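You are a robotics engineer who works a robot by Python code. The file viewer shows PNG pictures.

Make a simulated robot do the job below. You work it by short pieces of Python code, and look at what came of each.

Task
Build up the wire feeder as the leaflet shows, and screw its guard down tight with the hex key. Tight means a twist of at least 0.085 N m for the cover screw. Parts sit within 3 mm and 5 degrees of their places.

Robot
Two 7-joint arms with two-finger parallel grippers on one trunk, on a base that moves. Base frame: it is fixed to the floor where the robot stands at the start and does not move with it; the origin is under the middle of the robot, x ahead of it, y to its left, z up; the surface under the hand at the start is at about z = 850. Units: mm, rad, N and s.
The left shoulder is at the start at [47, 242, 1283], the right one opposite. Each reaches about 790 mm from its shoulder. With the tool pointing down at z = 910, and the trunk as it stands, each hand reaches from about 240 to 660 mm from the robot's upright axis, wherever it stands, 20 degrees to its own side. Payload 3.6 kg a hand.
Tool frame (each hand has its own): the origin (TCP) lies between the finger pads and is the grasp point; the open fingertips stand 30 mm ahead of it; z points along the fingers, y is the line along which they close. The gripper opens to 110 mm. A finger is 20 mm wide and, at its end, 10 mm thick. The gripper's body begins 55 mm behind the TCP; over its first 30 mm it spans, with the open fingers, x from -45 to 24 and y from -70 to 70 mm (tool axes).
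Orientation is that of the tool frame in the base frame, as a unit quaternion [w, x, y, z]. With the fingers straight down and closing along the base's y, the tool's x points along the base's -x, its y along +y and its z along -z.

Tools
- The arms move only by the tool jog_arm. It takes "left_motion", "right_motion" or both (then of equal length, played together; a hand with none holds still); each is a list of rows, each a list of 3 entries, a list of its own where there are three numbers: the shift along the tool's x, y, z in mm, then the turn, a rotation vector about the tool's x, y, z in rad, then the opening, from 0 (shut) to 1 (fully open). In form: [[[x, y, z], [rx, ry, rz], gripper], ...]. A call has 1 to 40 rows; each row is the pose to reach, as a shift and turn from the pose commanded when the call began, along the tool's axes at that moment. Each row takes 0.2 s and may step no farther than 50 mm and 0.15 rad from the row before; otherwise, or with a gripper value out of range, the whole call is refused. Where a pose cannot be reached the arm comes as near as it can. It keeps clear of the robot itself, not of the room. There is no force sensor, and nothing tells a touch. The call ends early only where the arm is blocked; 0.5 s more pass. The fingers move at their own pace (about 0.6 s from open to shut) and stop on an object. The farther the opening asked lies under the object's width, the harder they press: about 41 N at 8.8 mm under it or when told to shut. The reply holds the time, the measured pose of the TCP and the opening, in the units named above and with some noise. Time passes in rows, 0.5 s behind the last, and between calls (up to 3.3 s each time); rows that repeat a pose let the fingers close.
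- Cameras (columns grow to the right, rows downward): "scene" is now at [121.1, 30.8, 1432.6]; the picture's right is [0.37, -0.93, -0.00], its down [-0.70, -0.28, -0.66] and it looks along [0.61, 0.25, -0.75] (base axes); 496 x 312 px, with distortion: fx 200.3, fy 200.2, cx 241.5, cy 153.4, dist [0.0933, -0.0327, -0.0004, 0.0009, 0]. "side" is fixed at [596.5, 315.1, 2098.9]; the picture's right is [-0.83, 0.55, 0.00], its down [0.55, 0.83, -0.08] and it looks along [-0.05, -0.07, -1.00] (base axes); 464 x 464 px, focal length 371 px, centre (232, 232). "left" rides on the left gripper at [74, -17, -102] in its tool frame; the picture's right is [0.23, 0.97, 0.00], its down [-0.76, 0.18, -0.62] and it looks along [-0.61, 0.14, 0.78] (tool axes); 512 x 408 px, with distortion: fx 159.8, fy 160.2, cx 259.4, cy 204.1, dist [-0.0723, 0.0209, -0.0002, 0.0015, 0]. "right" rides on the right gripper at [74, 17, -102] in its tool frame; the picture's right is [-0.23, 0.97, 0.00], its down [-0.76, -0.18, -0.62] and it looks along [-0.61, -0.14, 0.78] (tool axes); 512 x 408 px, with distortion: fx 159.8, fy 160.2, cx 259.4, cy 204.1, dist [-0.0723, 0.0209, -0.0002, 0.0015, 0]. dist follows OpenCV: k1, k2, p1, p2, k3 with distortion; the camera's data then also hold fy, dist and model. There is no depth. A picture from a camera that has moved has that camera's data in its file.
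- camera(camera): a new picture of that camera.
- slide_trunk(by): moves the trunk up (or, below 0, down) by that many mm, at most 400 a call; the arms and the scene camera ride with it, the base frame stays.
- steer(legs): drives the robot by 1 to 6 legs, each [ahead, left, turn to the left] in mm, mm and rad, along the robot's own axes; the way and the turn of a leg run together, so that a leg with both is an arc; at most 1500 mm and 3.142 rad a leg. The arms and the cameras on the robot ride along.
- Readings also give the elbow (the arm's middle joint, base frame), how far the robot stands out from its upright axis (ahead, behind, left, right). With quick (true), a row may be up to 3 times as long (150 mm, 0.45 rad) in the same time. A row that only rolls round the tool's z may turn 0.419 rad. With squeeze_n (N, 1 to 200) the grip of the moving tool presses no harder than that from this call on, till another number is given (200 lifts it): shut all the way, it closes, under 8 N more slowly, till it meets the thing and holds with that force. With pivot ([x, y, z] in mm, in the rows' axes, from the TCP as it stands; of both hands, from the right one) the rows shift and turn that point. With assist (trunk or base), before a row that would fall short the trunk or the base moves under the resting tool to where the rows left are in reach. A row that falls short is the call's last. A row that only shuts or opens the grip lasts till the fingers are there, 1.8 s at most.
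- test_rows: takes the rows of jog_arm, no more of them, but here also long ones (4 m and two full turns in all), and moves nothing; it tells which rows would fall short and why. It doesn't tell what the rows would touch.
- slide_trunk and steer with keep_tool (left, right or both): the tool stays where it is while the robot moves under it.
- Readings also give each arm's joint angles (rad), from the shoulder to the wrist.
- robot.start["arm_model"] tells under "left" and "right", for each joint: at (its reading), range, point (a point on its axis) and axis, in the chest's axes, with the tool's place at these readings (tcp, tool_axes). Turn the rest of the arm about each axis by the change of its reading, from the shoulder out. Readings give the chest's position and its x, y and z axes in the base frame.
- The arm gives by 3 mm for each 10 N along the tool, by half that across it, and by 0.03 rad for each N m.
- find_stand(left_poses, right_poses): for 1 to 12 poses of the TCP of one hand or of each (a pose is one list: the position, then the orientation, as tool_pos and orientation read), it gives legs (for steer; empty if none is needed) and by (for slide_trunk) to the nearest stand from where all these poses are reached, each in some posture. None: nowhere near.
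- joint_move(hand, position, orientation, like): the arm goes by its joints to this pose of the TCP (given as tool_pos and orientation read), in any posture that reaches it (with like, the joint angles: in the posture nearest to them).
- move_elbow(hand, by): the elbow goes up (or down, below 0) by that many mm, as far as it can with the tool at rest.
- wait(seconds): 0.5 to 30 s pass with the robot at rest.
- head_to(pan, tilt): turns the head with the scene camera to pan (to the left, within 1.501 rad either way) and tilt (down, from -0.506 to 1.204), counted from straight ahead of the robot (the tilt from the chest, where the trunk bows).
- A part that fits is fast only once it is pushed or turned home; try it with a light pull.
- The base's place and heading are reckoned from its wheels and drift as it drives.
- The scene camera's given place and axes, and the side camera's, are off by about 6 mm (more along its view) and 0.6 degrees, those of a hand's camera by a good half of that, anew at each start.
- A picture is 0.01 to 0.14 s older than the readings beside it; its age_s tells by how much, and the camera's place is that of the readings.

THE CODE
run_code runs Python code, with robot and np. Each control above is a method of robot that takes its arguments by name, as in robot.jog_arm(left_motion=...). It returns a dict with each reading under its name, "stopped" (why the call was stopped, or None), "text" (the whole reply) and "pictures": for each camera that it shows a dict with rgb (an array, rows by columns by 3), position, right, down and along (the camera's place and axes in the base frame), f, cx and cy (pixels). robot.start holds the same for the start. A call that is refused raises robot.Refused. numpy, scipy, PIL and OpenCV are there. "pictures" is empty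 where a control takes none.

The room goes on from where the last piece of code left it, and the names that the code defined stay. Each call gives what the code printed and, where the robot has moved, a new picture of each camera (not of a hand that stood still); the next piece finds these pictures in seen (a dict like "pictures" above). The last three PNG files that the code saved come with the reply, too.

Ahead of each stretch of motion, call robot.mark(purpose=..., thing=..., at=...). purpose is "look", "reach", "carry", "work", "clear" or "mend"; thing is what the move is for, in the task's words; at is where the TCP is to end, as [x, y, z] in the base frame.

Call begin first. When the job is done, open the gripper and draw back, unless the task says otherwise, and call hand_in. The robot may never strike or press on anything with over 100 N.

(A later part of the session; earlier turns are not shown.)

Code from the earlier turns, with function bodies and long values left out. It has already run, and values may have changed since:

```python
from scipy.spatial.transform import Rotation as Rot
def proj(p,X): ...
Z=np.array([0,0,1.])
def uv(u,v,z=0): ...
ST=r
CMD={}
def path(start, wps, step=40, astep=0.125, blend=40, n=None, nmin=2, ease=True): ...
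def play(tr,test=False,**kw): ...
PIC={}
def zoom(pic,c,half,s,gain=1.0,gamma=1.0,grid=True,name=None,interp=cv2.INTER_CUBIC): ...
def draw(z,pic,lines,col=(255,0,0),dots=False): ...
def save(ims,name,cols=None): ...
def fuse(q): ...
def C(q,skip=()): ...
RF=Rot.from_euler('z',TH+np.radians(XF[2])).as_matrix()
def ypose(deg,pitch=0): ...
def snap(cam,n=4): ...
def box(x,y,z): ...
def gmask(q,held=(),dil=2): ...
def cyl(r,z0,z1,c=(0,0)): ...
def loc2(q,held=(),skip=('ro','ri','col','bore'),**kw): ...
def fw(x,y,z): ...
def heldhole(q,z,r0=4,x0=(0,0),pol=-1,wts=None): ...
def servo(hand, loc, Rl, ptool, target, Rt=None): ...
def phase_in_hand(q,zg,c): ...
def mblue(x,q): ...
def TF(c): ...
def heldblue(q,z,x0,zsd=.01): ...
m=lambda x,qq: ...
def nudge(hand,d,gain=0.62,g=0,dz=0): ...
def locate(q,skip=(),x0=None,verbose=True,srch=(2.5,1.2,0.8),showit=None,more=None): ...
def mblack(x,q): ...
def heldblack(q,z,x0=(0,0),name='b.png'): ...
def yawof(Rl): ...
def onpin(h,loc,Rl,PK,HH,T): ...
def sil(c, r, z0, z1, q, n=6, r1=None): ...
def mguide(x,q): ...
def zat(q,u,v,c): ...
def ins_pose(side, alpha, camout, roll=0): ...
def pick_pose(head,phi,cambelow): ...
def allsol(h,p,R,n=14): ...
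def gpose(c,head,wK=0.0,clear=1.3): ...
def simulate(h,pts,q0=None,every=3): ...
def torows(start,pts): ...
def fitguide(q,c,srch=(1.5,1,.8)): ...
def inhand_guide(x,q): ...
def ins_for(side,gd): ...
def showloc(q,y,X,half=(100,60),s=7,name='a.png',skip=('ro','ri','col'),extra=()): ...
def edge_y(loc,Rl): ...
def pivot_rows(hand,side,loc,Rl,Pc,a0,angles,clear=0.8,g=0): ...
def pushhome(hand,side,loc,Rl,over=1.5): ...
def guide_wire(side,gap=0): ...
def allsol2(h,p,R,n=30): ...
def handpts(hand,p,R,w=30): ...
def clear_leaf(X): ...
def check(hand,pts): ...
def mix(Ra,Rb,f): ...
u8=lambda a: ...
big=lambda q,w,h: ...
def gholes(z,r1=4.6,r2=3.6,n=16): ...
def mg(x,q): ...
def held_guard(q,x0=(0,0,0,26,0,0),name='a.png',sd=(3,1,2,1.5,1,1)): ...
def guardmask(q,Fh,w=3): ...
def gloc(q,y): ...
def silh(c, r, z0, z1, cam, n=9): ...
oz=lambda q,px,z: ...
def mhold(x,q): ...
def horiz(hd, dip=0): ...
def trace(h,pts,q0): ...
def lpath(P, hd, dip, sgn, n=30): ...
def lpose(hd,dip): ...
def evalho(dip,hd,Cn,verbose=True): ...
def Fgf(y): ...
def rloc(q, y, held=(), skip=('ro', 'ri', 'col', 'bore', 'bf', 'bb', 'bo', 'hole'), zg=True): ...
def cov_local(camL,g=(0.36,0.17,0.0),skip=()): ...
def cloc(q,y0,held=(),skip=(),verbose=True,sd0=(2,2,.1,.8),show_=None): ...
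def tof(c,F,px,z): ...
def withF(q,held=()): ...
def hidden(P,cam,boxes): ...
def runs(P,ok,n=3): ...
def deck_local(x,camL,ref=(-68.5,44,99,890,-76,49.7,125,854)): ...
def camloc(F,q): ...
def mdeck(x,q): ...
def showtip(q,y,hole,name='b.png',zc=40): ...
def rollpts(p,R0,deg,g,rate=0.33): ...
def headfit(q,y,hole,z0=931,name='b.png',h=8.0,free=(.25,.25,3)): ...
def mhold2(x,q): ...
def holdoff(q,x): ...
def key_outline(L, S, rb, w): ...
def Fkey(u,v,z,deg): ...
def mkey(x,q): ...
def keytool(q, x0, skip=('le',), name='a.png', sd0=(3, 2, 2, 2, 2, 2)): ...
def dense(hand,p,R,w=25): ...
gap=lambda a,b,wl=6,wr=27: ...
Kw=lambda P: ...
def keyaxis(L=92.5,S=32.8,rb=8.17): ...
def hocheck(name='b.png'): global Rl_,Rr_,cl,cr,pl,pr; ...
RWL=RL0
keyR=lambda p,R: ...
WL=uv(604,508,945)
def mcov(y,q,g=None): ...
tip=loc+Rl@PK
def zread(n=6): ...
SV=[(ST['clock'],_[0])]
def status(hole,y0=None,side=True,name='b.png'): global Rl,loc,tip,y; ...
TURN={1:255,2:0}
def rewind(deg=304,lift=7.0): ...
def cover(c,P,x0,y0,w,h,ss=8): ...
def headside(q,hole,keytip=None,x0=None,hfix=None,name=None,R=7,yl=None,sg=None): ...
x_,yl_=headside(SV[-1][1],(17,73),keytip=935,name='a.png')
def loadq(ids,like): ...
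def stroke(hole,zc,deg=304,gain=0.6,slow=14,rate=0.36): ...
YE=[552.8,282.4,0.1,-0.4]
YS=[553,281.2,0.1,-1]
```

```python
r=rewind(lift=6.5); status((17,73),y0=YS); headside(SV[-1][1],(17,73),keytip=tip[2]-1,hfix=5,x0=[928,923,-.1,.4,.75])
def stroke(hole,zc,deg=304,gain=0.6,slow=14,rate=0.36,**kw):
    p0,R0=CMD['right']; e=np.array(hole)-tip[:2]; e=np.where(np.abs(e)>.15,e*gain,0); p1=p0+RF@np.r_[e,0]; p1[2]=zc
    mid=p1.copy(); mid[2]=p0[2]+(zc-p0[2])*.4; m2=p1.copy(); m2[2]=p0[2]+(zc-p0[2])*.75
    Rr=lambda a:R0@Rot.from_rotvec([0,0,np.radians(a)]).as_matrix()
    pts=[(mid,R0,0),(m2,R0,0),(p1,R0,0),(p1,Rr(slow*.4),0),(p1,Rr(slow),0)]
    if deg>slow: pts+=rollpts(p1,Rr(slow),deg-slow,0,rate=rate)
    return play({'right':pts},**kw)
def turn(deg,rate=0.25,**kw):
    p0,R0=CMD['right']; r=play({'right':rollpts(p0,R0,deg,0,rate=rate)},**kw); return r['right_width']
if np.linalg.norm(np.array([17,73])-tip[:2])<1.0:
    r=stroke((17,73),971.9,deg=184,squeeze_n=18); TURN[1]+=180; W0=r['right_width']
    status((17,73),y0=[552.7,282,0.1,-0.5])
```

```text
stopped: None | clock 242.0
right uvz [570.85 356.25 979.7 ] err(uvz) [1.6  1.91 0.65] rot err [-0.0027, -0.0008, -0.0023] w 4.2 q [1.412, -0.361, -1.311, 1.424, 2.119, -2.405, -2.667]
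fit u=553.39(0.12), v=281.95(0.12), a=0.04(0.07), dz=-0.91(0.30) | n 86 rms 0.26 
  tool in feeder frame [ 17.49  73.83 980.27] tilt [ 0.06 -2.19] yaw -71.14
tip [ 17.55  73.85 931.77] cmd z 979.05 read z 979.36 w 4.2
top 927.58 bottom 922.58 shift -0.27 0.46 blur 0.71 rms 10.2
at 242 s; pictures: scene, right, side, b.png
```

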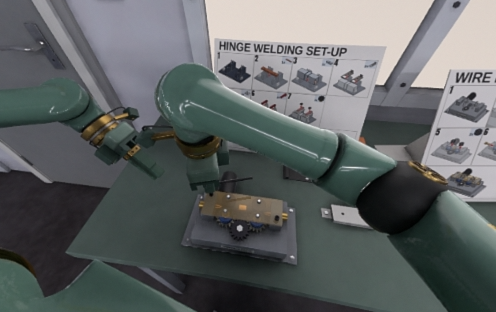

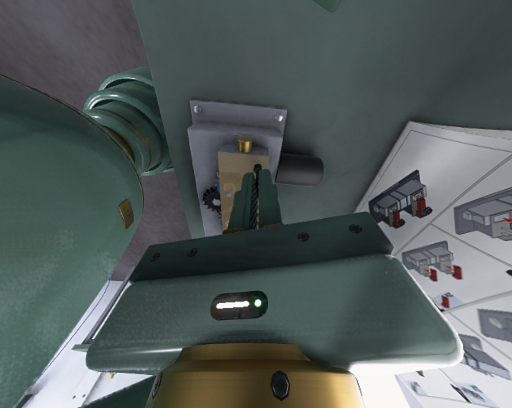

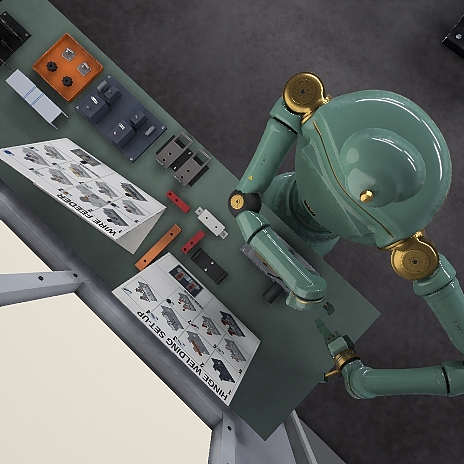

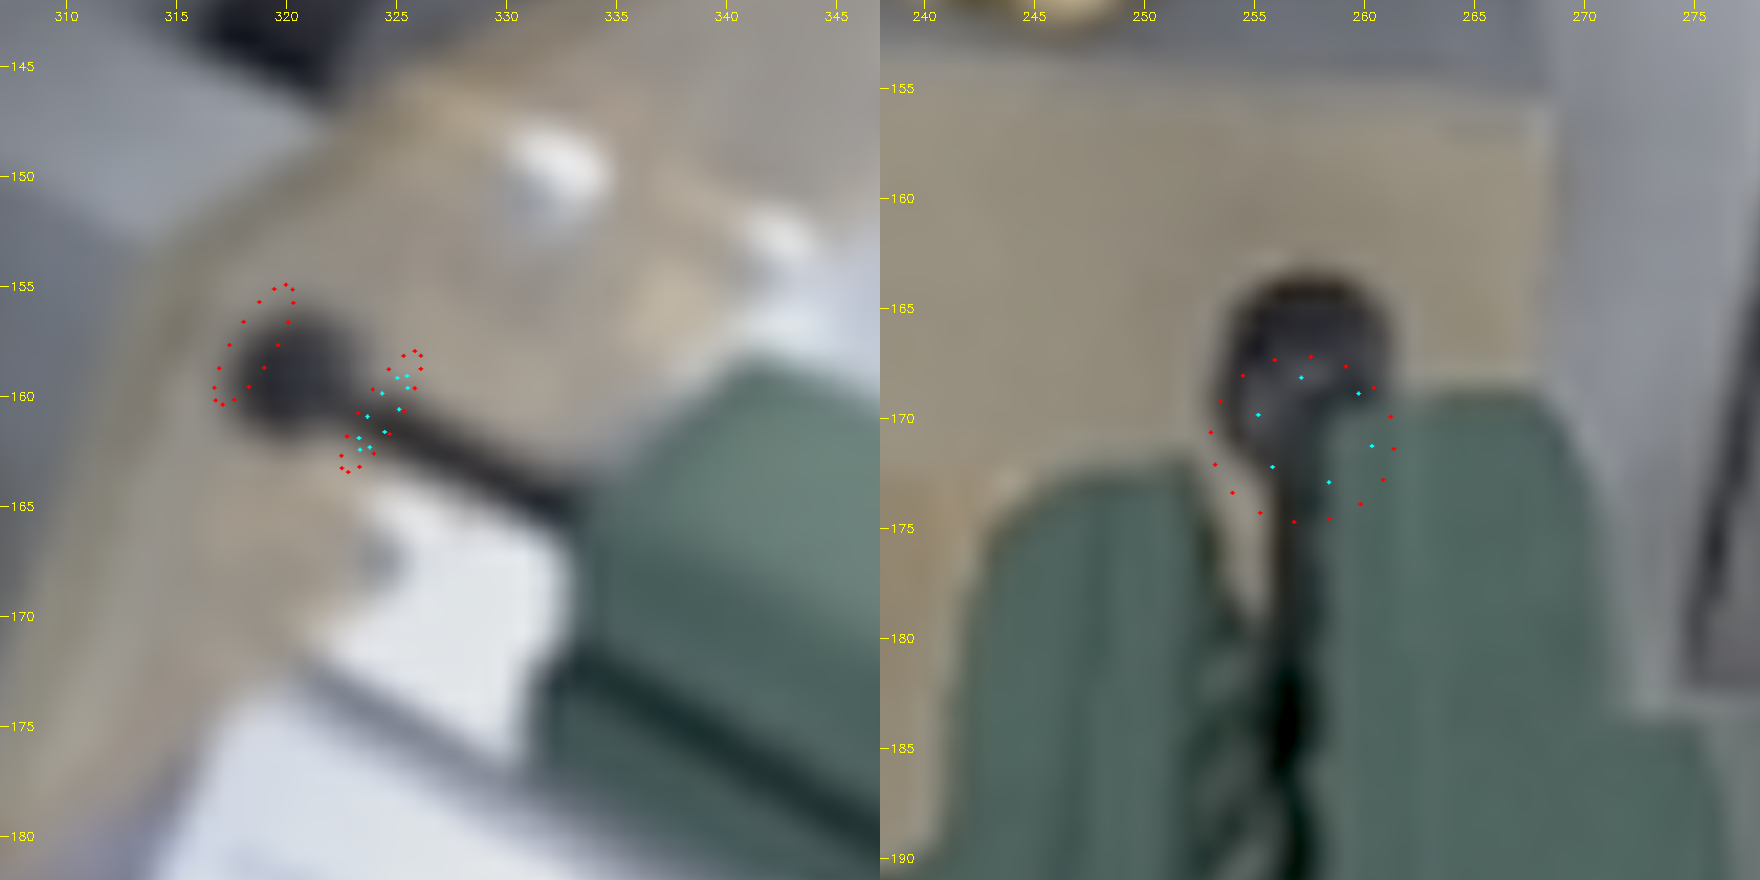

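```python
r=stroke((17,73),971.9,deg=184,gain=0.7); TURN[1]+=180
status((17,73),y0=[552.7,282,0.1,-0.5])
if tip[2]<925.3 and r['right_width']<4.5:
    for i in range(2):
        w=turn(60,squeeze_n=18); TURN[1]+=60
        status((17,73),y0=[552.7,282.2,0.1,-0.5],side=(i==1))
        if w>4.9: break
print(TURN)
```

```text
stopped: None | clock 245.4
right uvz [569.75 353.22 972.3 ] err(uvz) [ 0.89 -0.52  0.4 ] rot err [0.0038, 0.0024, -0.0041] w 4.2 q [1.913, -0.337, -1.759, 1.431, 2.264, -1.611, 0.154]
fit u=552.39(0.04), v=281.27(0.17), a=0.03(0.05), dz=-0.96(0.15) | n 104 rms 0.19 
  tool in feeder frame [ 17.19  72.48 973.57] tilt [-1.17  4.17] yaw 104.71
tip [ 17.06  72.56 925.07] cmd z 971.9 read z 972.61 w 4.2
stopped: None | clock 247.0
right uvz [569.75 353.22 972.1 ] err(uvz) [ 0.89 -0.52  0.2 ] rot err [0.0008, 0.0027, -0.0058] w 4.6 q [2.005, -0.356, -1.826, 1.431, 2.332, -1.51, 1.136]
fit u=552.48(0.04), v=282.44(0.06), a=0.13(0.04), dz=-0.49(0.10) | n 128 rms 0.24 
  tool in feeder frame [ 16.93  72.36 973.2 ] tilt [-2.27  1.34] yaw 44.65
tip [ 16.68  72.43 924.7 ] cmd z 971.9 read z 972.71 w 4.6
stopped: None | clock 248.8
right uvz [569.3  353.01 971.9 ] err(uvz) [ 0.43 -0.73  0.  ] rot err [0.002, -0.0, -0.0062] w 4.6 q [1.998, -0.356, -1.834, 1.433, 2.32, -1.497, 2.182]
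fit u=553.25(0.05), v=281.66(0.08), a=0.09(0.05), dz=-1.00(0.13) | n 141 rms 0.23 
  tool in feeder frame [ 16.28  72.46 972.93] tilt [0.22 1.62] yaw -15.44
tip [ 16.22  72.66 924.43] cmd z 971.9 read z 971.92 w 4.6
{1: 1455, 2: 0}
at 249 s; pictures: scene, right, side, b.png
```

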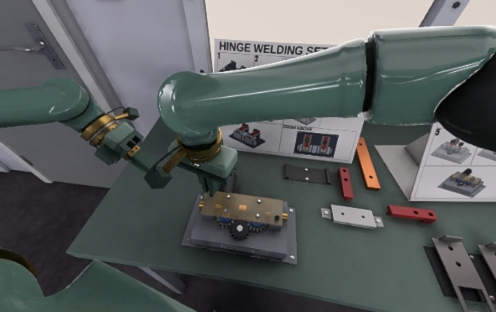

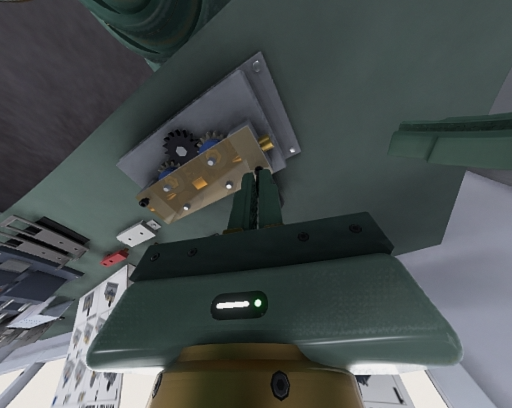

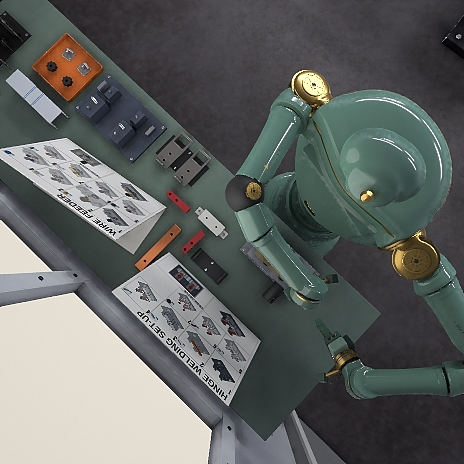

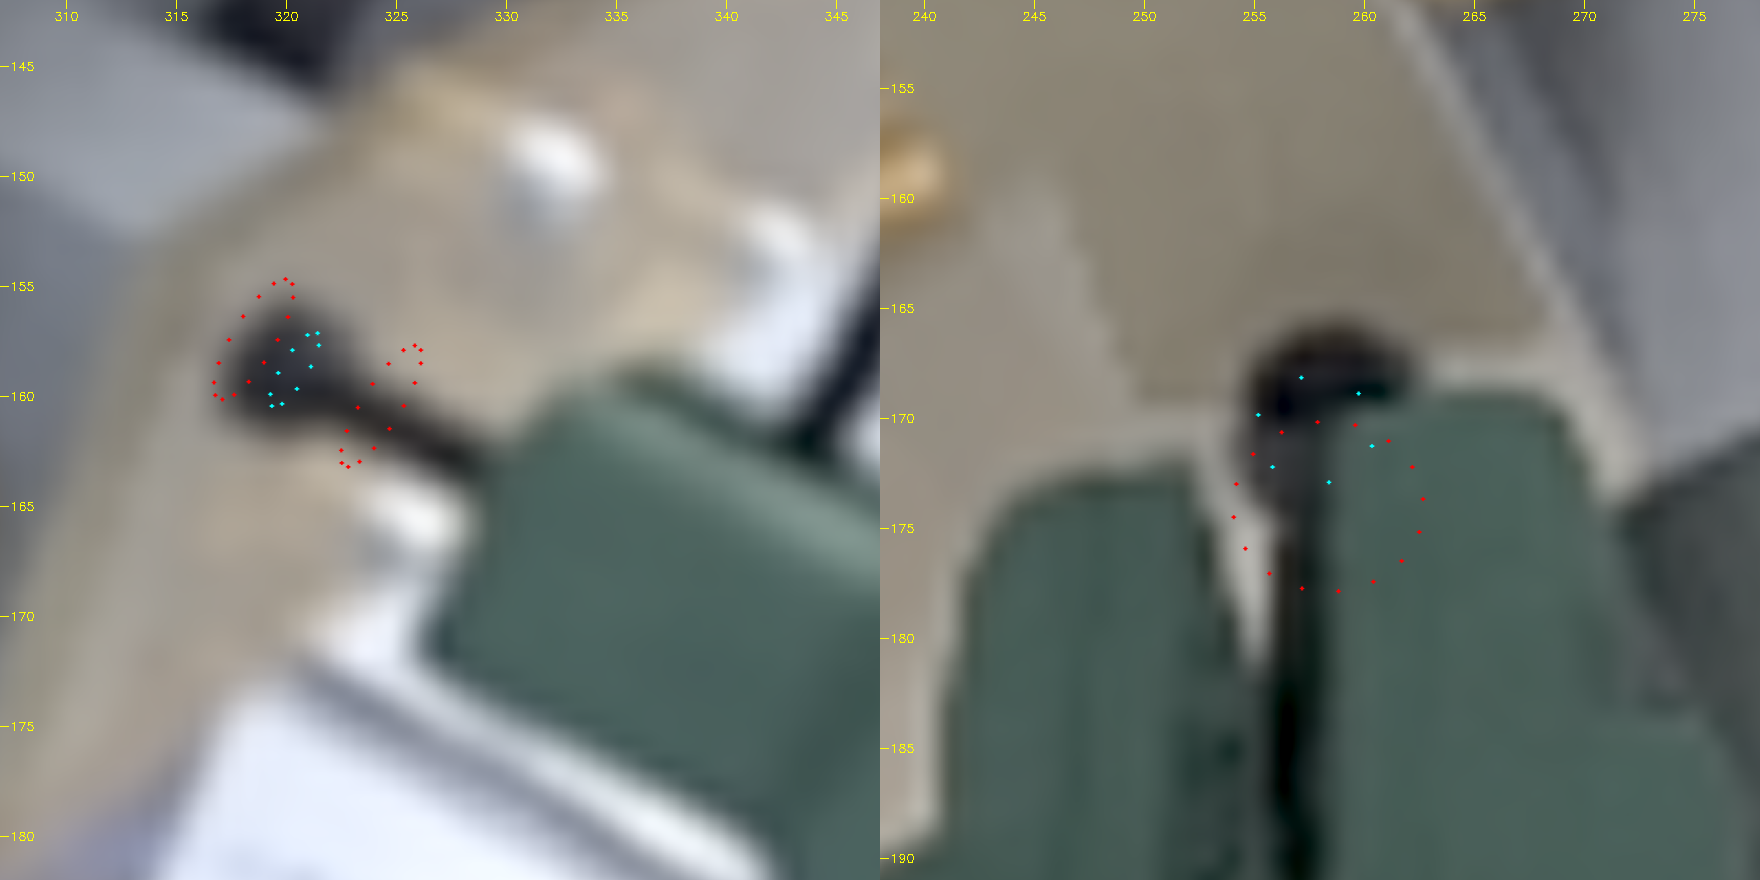

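```python
NOM1=uv(569.6,354.5,0)
def rewind(deg=304,lift=6.5,nom=None,**kw):
    p0,R0=CMD['right']; p1=p0+Z*lift; p2=p1.copy()
    if nom is not None: p2[:2]=nom[:2]
    pts=[(p0+Z*lift*.5,R0,0),(p1,R0,0),(p2,R0@Rot.from_rotvec([0,0,-0.04]).as_matrix(),0)]
    pts+=rollpts(p2,pts[-1][1],-(deg-np.degrees(0.04)),0,rate=0.39)
    return play({'right':pts},**kw)
r=rewind(nom=NOM1); status((17,73),y0=YS); headside(SV[-1][1],(17,73),keytip=tip[2]-1,hfix=5,x0=[927,922,-.1,.4,.75])
```

```text
stopped: None | clock 252.9
right uvz [570.88 355.02 979.6 ] err(uvz) [1.28 0.52 1.2 ] rot err [-0.0025, 0.0037, 0.0022] w 4.6 q [1.421, -0.358, -1.316, 1.421, 2.122, -2.391, -2.679]
fit u=553.50(0.13), v=282.44(0.12), a=0.08(0.06), dz=-0.63(0.33) | n 93 rms 0.31 
  tool in feeder frame [ 18.    72.54 980.35] tilt [-3.15 -1.11] yaw -70.97
tip [ 17.91  72.61 931.85] cmd z 978.4 read z 979.71 w 4.6
top 926.36 bottom 921.36 shift 0.32 0.28 blur 0.71 rms 16.0
at 253 s; pictures: scene, right, side, b.png
```

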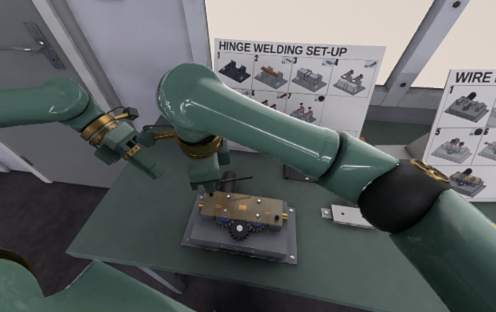

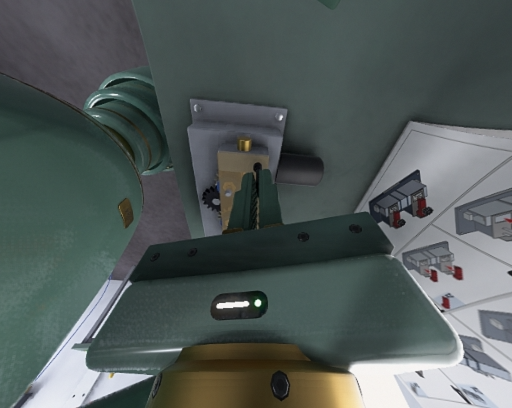

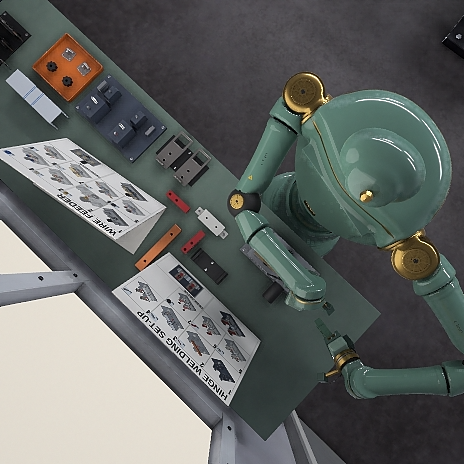

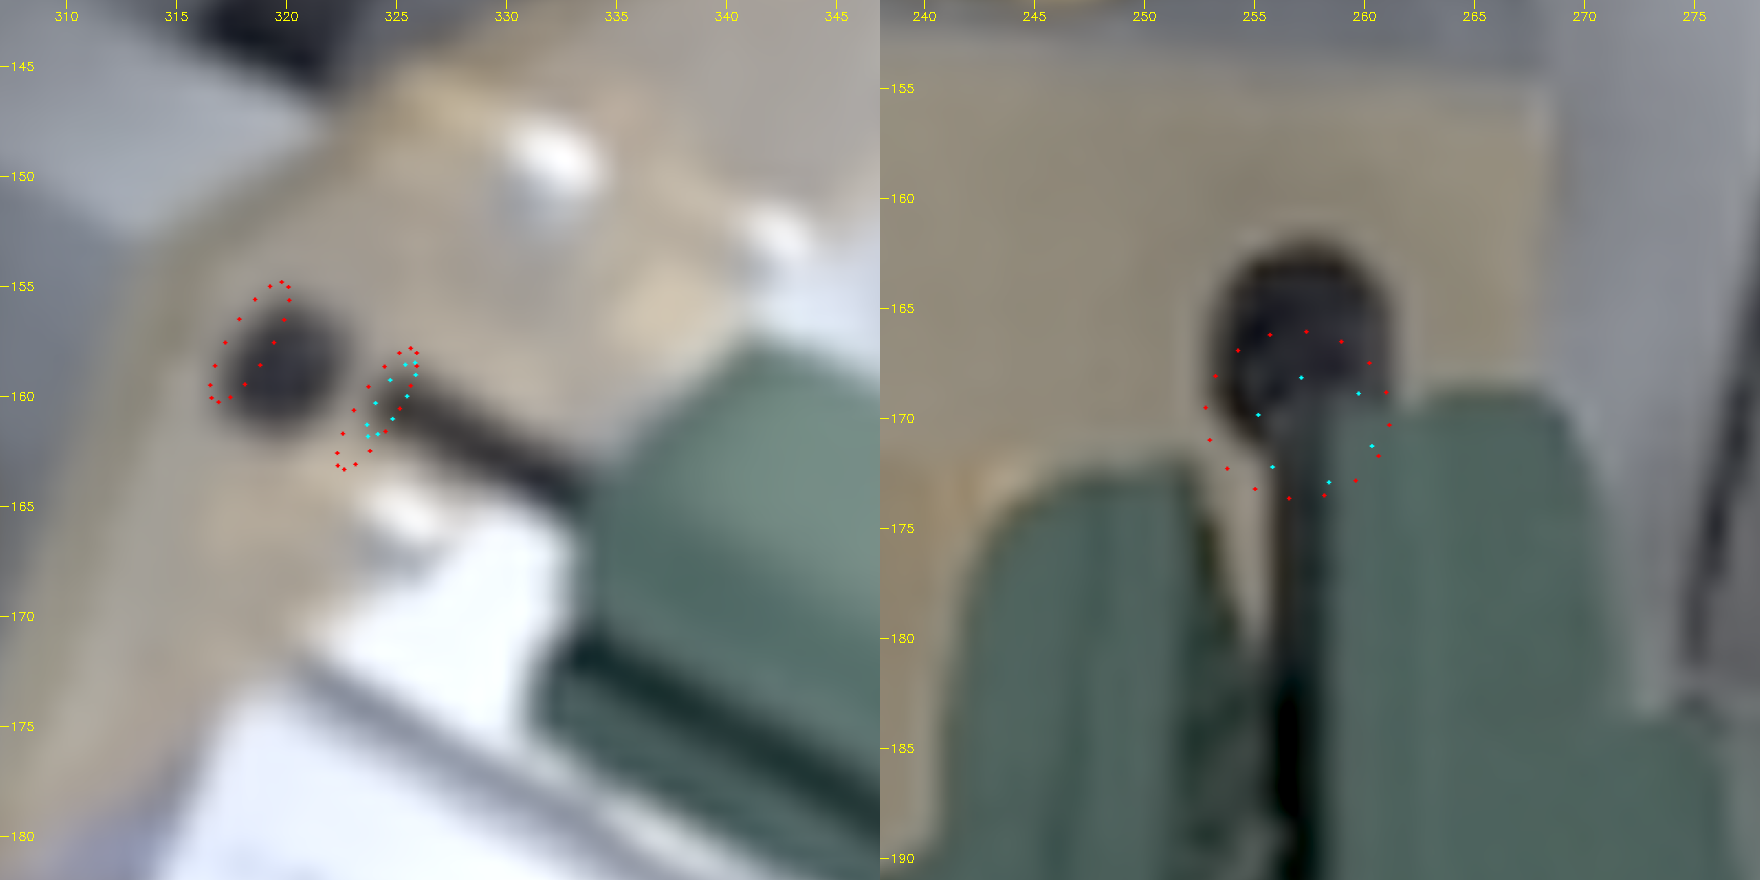

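```python
r=stroke((17,73),971.3,deg=24,gain=0.6); TURN[1]+=20; WL_=[(TURN[1],r['right_width'])]
status((17,73),y0=YS)
if tip[2]<925.6:
    for i in range(9):
        if WL_[-1][1]>4.75: break
        w=turn(30,rate=0.3); TURN[1]+=30; WL_.append((TURN[1],w))
    status((17,73),y0=[552.7,282,0.1,-0.6])
print(WL_)
```

```text
stopped: None | clock 254.6
right uvz [569.06 355.12 973.8 ] err(uvz) [0.   0.39 2.5 ] rot err [-0.0015, 0.0013, 0.0025] w 4.6 q [1.468, -0.342, -1.381, 1.422, 2.098, -2.265, -2.33]
fit u=552.72(0.10), v=281.30(0.11), a=0.05(0.07), dz=0.58(0.27) | n 81 rms 0.29 
  tool in feeder frame [ 17.15  73.68 973.03] tilt [-1.5  -1.11] yaw -94.93
tip [ 17.19  73.71 924.53] cmd z 971.3 read z 973.6 w 4.6
stopped: None | clock 255.6
right uvz [569.09 354.81 973.7 ] err(uvz) [0.03 0.07 2.4 ] rot err [0.0, 0.0, -0.0026] w 4.6 q [1.553, -0.33, -1.454, 1.426, 2.108, -2.122, -1.862]
stopped: None | clock 256.5
right uvz [569.01 354.92 973.6 ] err(uvz) [-0.04  0.19  2.3 ] rot err [0.0006, -0.0019, -0.0066] w 4.6 q [1.639, -0.325, -1.527, 1.424, 2.133, -1.998, -1.395]
stopped: None | clock 257.4
right uvz [569.23 354.98 973.5 ] err(uvz) [0.18 0.25 2.2 ] rot err [-0.002, -0.0001, -0.0067] w 4.6 q [1.705, -0.325, -1.585, 1.421, 2.161, -1.902, -0.918]
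stopped: None | clock 258.3
right uvz [568.87 354.75 973.4 ] err(uvz) [-0.18  0.02  2.1 ] rot err [-0.0008, -0.0039, 0.0023] w 4.6 q [1.789, -0.326, -1.656, 1.428, 2.19, -1.782, -0.454]
stopped: None | clock 259.2
right uvz [568.85 354.65 973.3 ] err(uvz) [-0.2  -0.08  2.  ] rot err [-0.0027, -0.0009, -0.0032] w 4.6 q [1.871, -0.335, -1.728, 1.428, 2.238, -1.667, 0.009]
stopped: None | clock 260.1
right uvz [569.57 355.11 971.6 ] err(uvz) [0.51 0.37 0.3 ] rot err [0.0045, -0.0039, -0.0003] w 4.6 q [1.958, -0.347, -1.799, 1.436, 2.283, -1.546, 0.468]
stopped: None | clock 261.1
right uvz [569.42 354.93 971.6 ] err(uvz) [0.37 0.2  0.3 ] rot err [0.0033, -0.005, 0.0018] w 4.7 q [2.012, -0.36, -1.838, 1.438, 2.323, -1.489, 0.953]
stopped: None | clock 262.3
right uvz [569.47 355.13 971.6 ] err(uvz) [0.42 0.4  0.3 ] rot err [-0.0038, -0.0013, -0.0003] w 4.8 q [2.049, -0.368, -1.85, 1.433, 2.358, -1.473, 1.461]
fit u=552.52(0.03), v=281.91(0.07), a=0.11(0.03), dz=-0.51(0.09) | n 170 rms 0.25 
  tool in feeder frame [ 16.9   72.92 972.17] tilt [ 0.57 -3.13] yaw 24.9
tip [ 16.79  72.81 923.67] cmd z 971.3 read z 971.66 w 4.8
[(1475, 4.6), (1505, 4.6), (1535, 4.6), (1565, 4.6), (1595, 4.6), (1625, 4.6), (1655, 4.6), (1685, 4.7), (1715, 4.8)]
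at 262 s; pictures: scene, right, side, b.png
```

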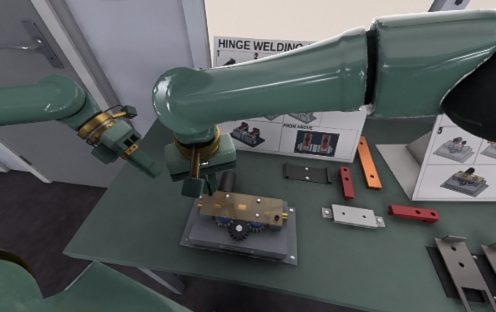

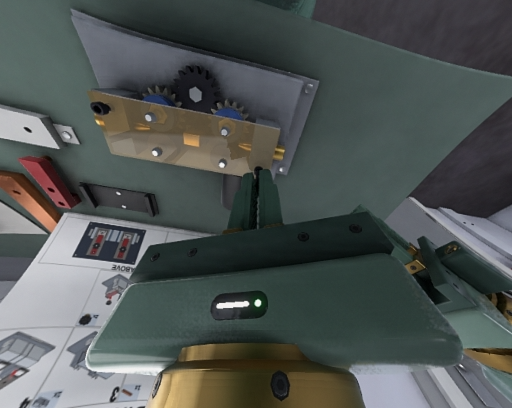

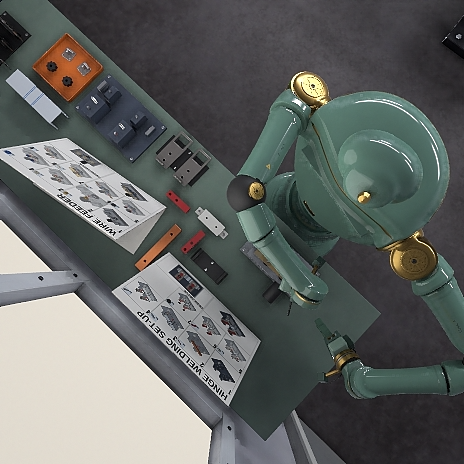

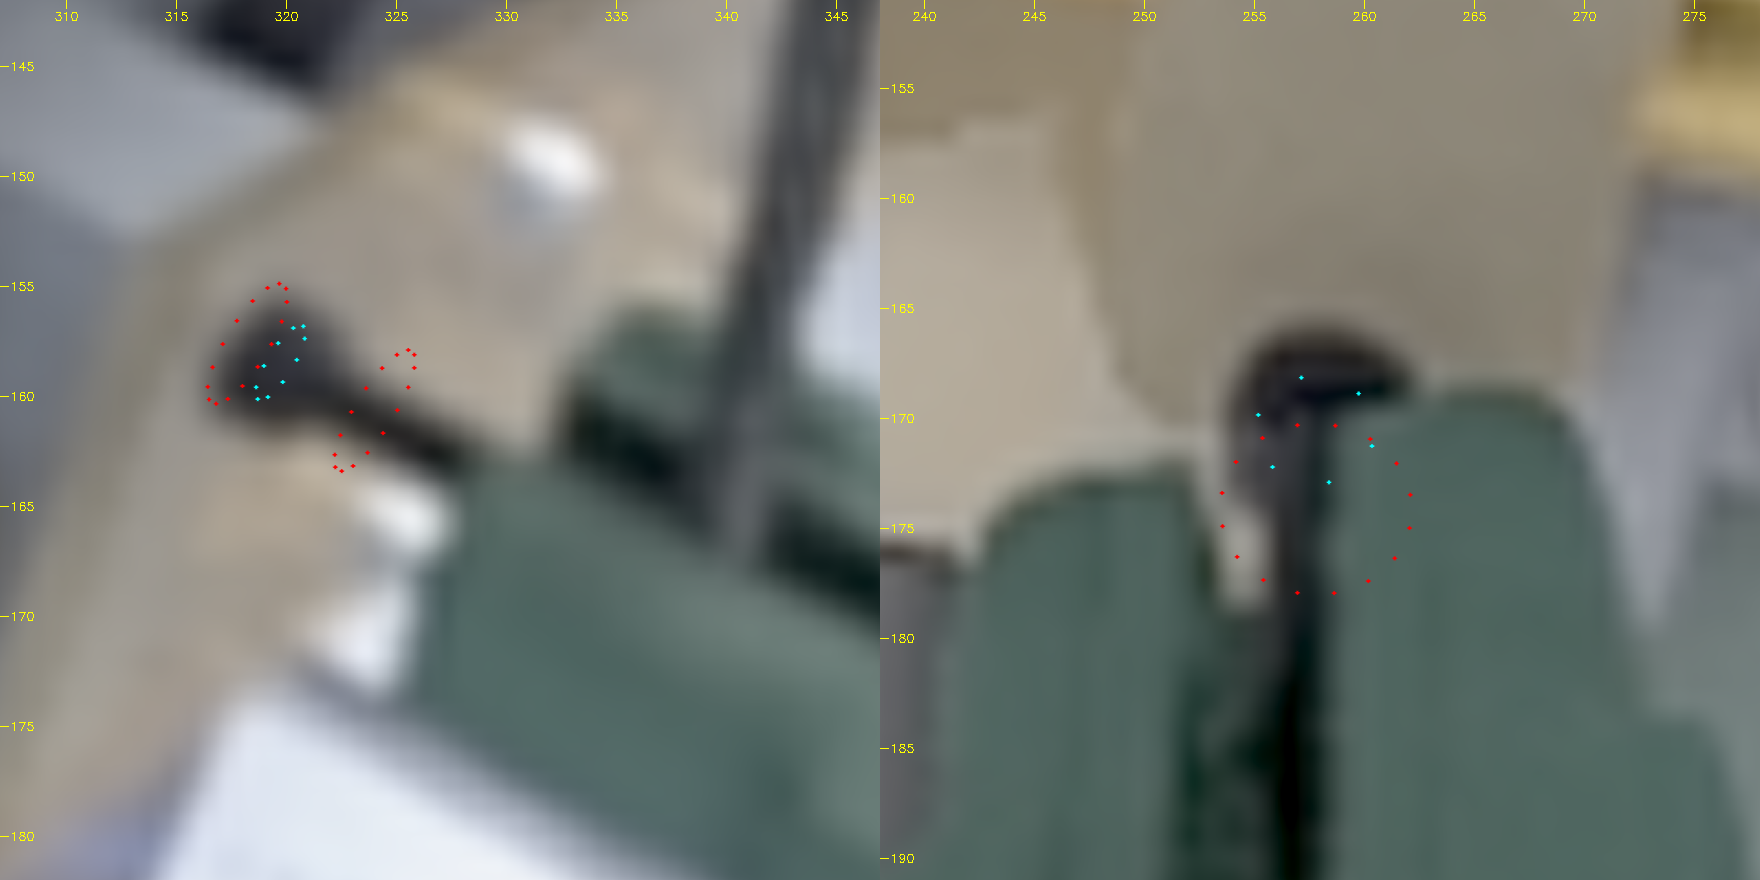

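```python
def twist(name=None):
    # angle of the long arm in the right fingers, seen from the scene, side and left cameras
    out=[]; zs=[]; p,R=fuse(PIC['right'])['ftool']
    for cam in('left','scene'):
        q=snap(cam); c=C(q) if cam=='left' else q
        ln=lambda a,dz=0:(np.c_[-np.linspace(14,92.5,14)*np.cos(a),np.linspace(14,92.5,14)*np.sin(a),np.full(14,15.7+dz)])@R.T+p
        z=zoom(c,proj(c,ln(0)[6])[0],(45,45) if cam=='left' else (30,30),10 if cam=='left' else 15,gamma=.7); draw(z,c,[ln(0)],dots=True); draw(z,c,[ln(np.radians(10)),ln(np.radians(-10))],dots=True,col=(0,255,255)); zs.append(z)
    save(zs,name or 'a.png')
twist('c.png')
for i in range(4):
    w=turn(15,rate=0.15); TURN[1]+=15; WL_.append((TURN[1],w))
    if w>5.25: break
status((17,73),y0=YE); twist('a.png'); print(WL_)
```

```text
stopped: None | clock 263.3
right uvz [569.35 355.05 971.6 ] err(uvz) [0.3  0.32 0.3 ] rot err [0.0027, -0.0035, 0.0002] w 5.2 q [2.011, -0.358, -1.834, 1.436, 2.323, -1.492, 1.738]
stopped: None | clock 264.5
right uvz [568.17 355.73 971.8 ] err(uvz) [-0.88  1.    0.5 ] rot err [-0.0063, 0.0036, -0.0007] w 6.4 q [2.012, -0.365, -1.836, 1.426, 2.339, -1.501, 1.998]
fit u=552.87(0.04), v=282.71(0.07), a=0.15(0.04), dz=-0.50(0.11) | n 173 rms 0.24 
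  tool in feeder frame [ 16.28  73.33 972.31] tilt [-4.35 -4.55] yaw -5.16
tip [ 15.98  73.22 923.81] cmd z 971.3 read z 971.81 w 6.4
[(1475, 4.6), (1505, 4.6), (1535, 4.6), (1565, 4.6), (1595, 4.6), (1625, 4.6), (1655, 4.6), (1685, 4.7), (1715, 4.8), (1730, 5.2), (1745, 6.4)]
at 264 s; pictures: scene, right, side, c.png, b.png, a.png
```

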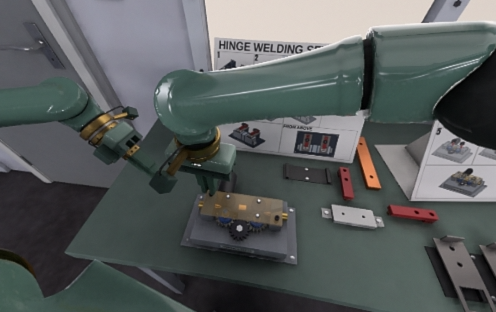

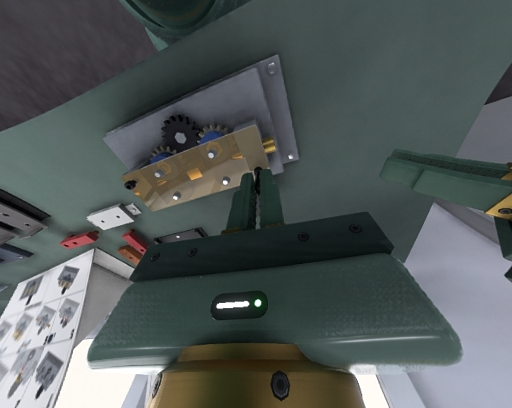

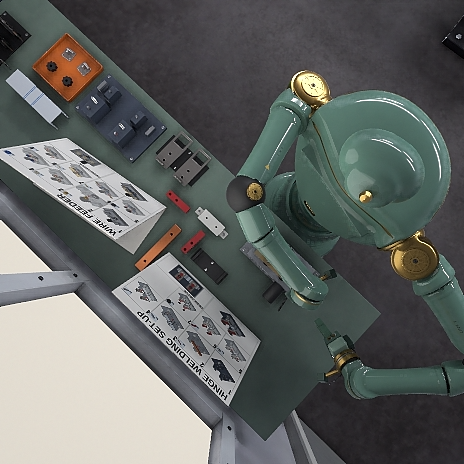

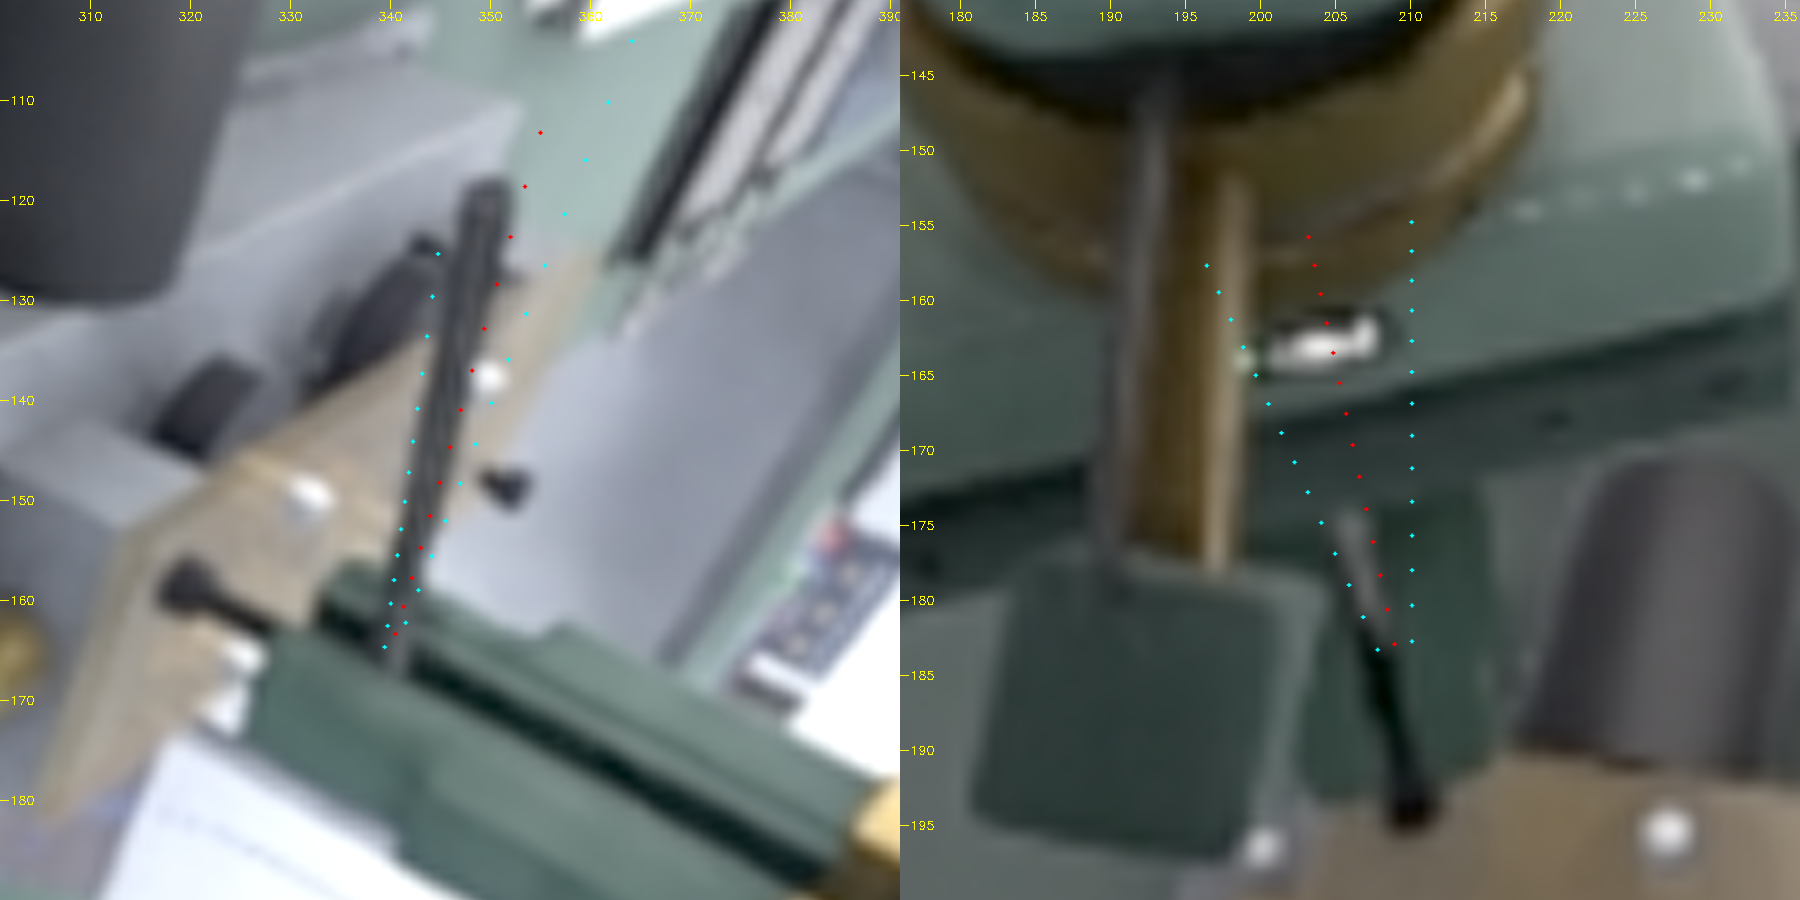

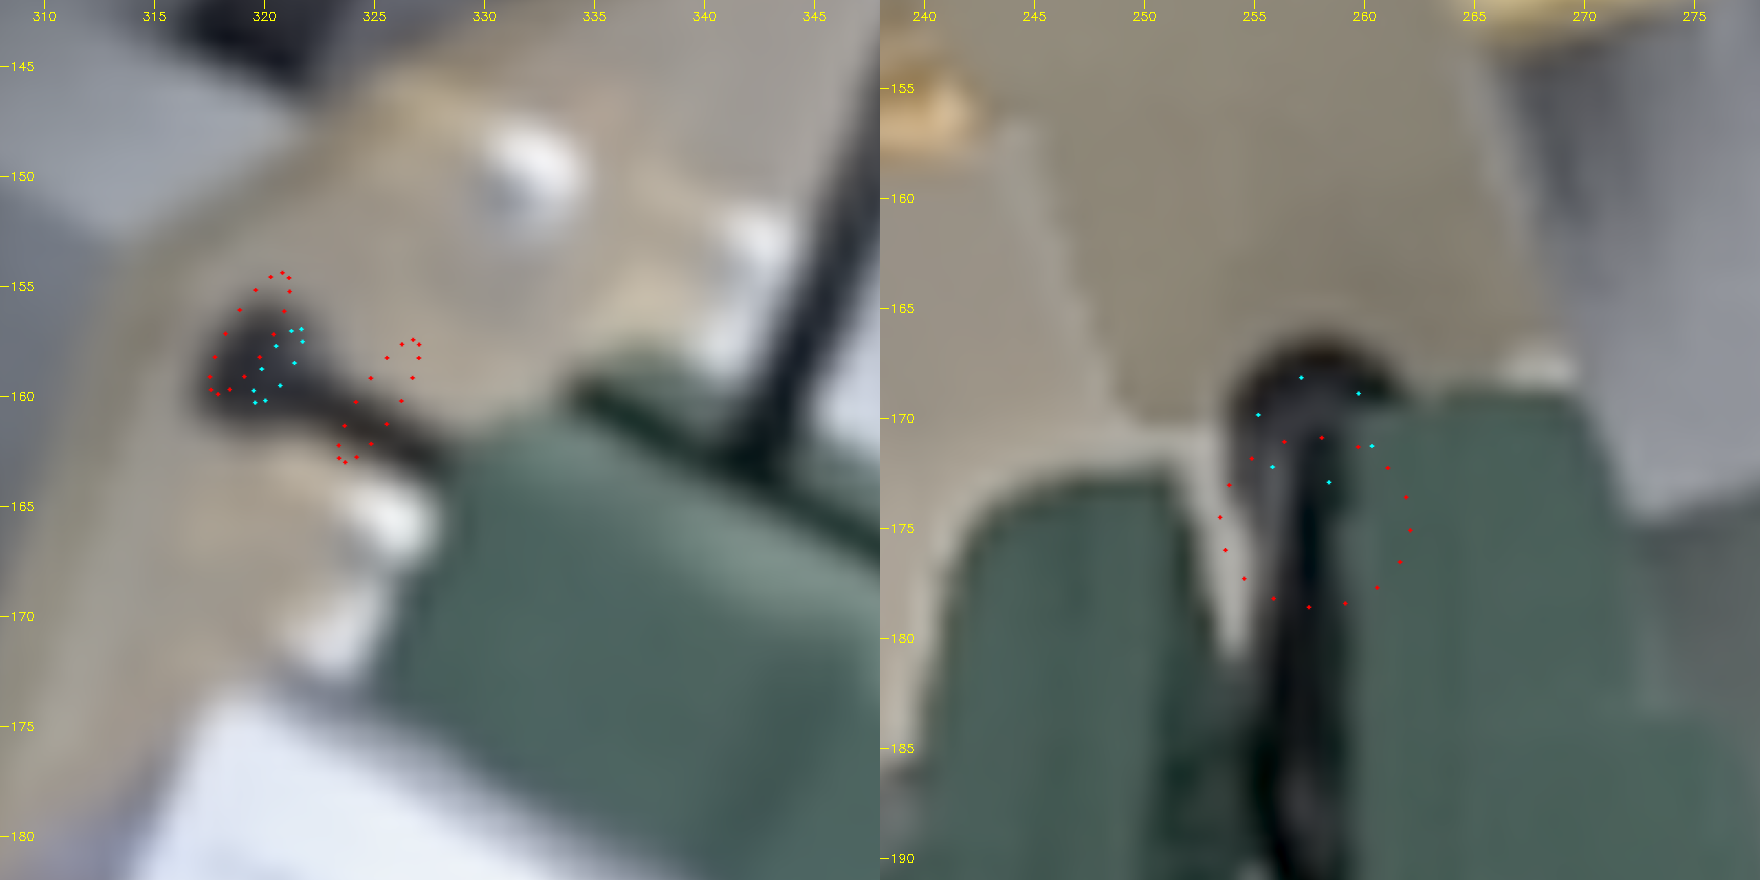

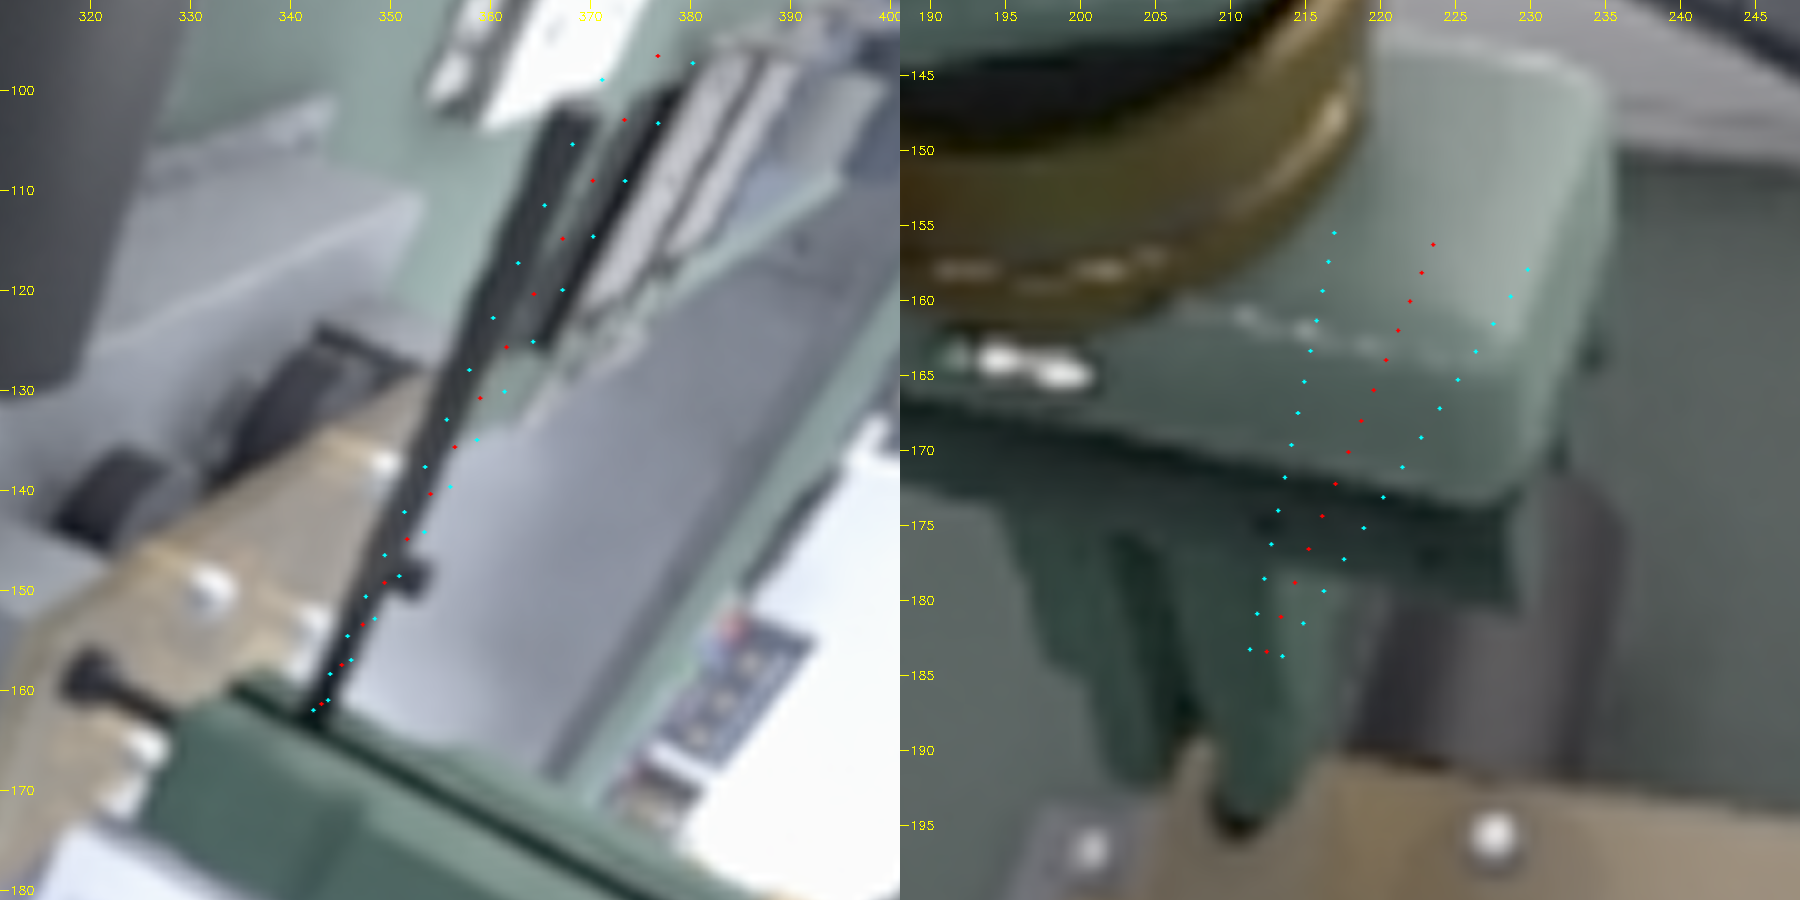

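```python
p0,R0=CMD['right']
Rb=lambda a:R0@Rot.from_rotvec([0,0,-np.radians(a)]).as_matrix()
pn=p0.copy(); pn[:2]=NOM1[:2]
pre=[(pn,Rb(6),0),(pn,Rb(12),0),(pn+Z*4,Rb(12),0),(pn+Z*10,Rb(12),0)]
H2p=uv(535.9,209.0,931.5+48.5+5)
pts=pre+path((pn+Z*10,Rb(12),0),[(uv(562,325,994),ypose(65),0),(uv(553,285,994),ypose(140),0),(uv(541,232,994),ypose(215),0),(H2p,ypose(272),0)],step=40,astep=0.145,n=35,blend=30,ease=False)
print(len(pts),[int(keyR(b[0],b[1])[:,2].min()) for b in pts][::3],min(gap((WL,RWL),b,18,5) for b in pts[::2]))
t=play({'right':pts},test=True)
# the same way, rolling on the spot only as far as needed
print([l for l in ST['text'].split('\n') if 'allow' in l])
```

```text
39 [922, 932, 937, 942, 945, 945, 945, 945, 945, 945, 945, 942, 938] 64.9105342647034
every row is in reach
["right joints allow a turn about the tool's z of: [1.047, -5.585]"]
at 264 s; pictures: scene, side
```

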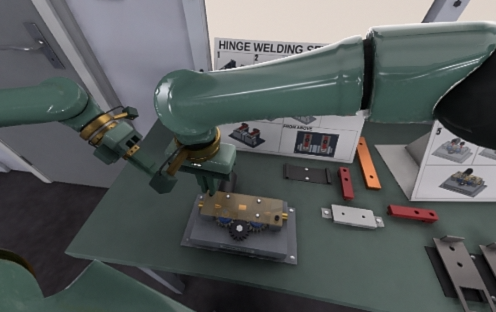

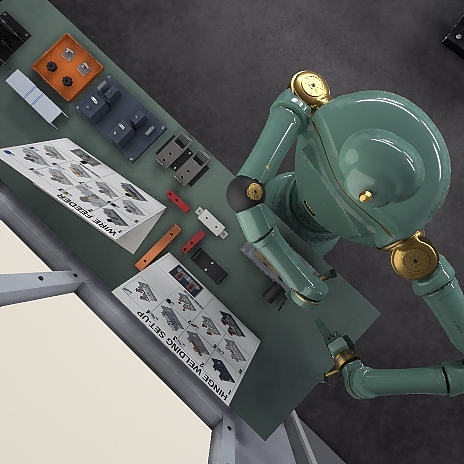

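```python
robot.mark(purpose="carry",thing="hex key, to the second cover screw",at=H2p.tolist())
r=play({'right':pre})
status((17,73),y0=YE); twist('a.png')
```

```text
stopped: None | clock 265.8
right uvz [569.08 353.88 979.9 ] err(uvz) [-0.52 -0.62 -1.4 ] rot err [-0.0007, 0.0039, 0.0016] w 4.7 q [1.99, -0.347, -1.792, 1.428, 2.327, -1.557, 1.819]
fit u=551.88(0.04), v=281.42(0.08), a=0.20(0.04), dz=-0.77(0.11) | n 169 rms 0.24 
  tool in feeder frame [ 17.6   72.52 980.42] tilt [-3.34  0.26] yaw 6.84
tip [ 17.33  72.62 931.92] cmd z 981.3 read z 979.65 w 4.7
at 266 s; pictures: scene, right, side, b.png, a.png
```

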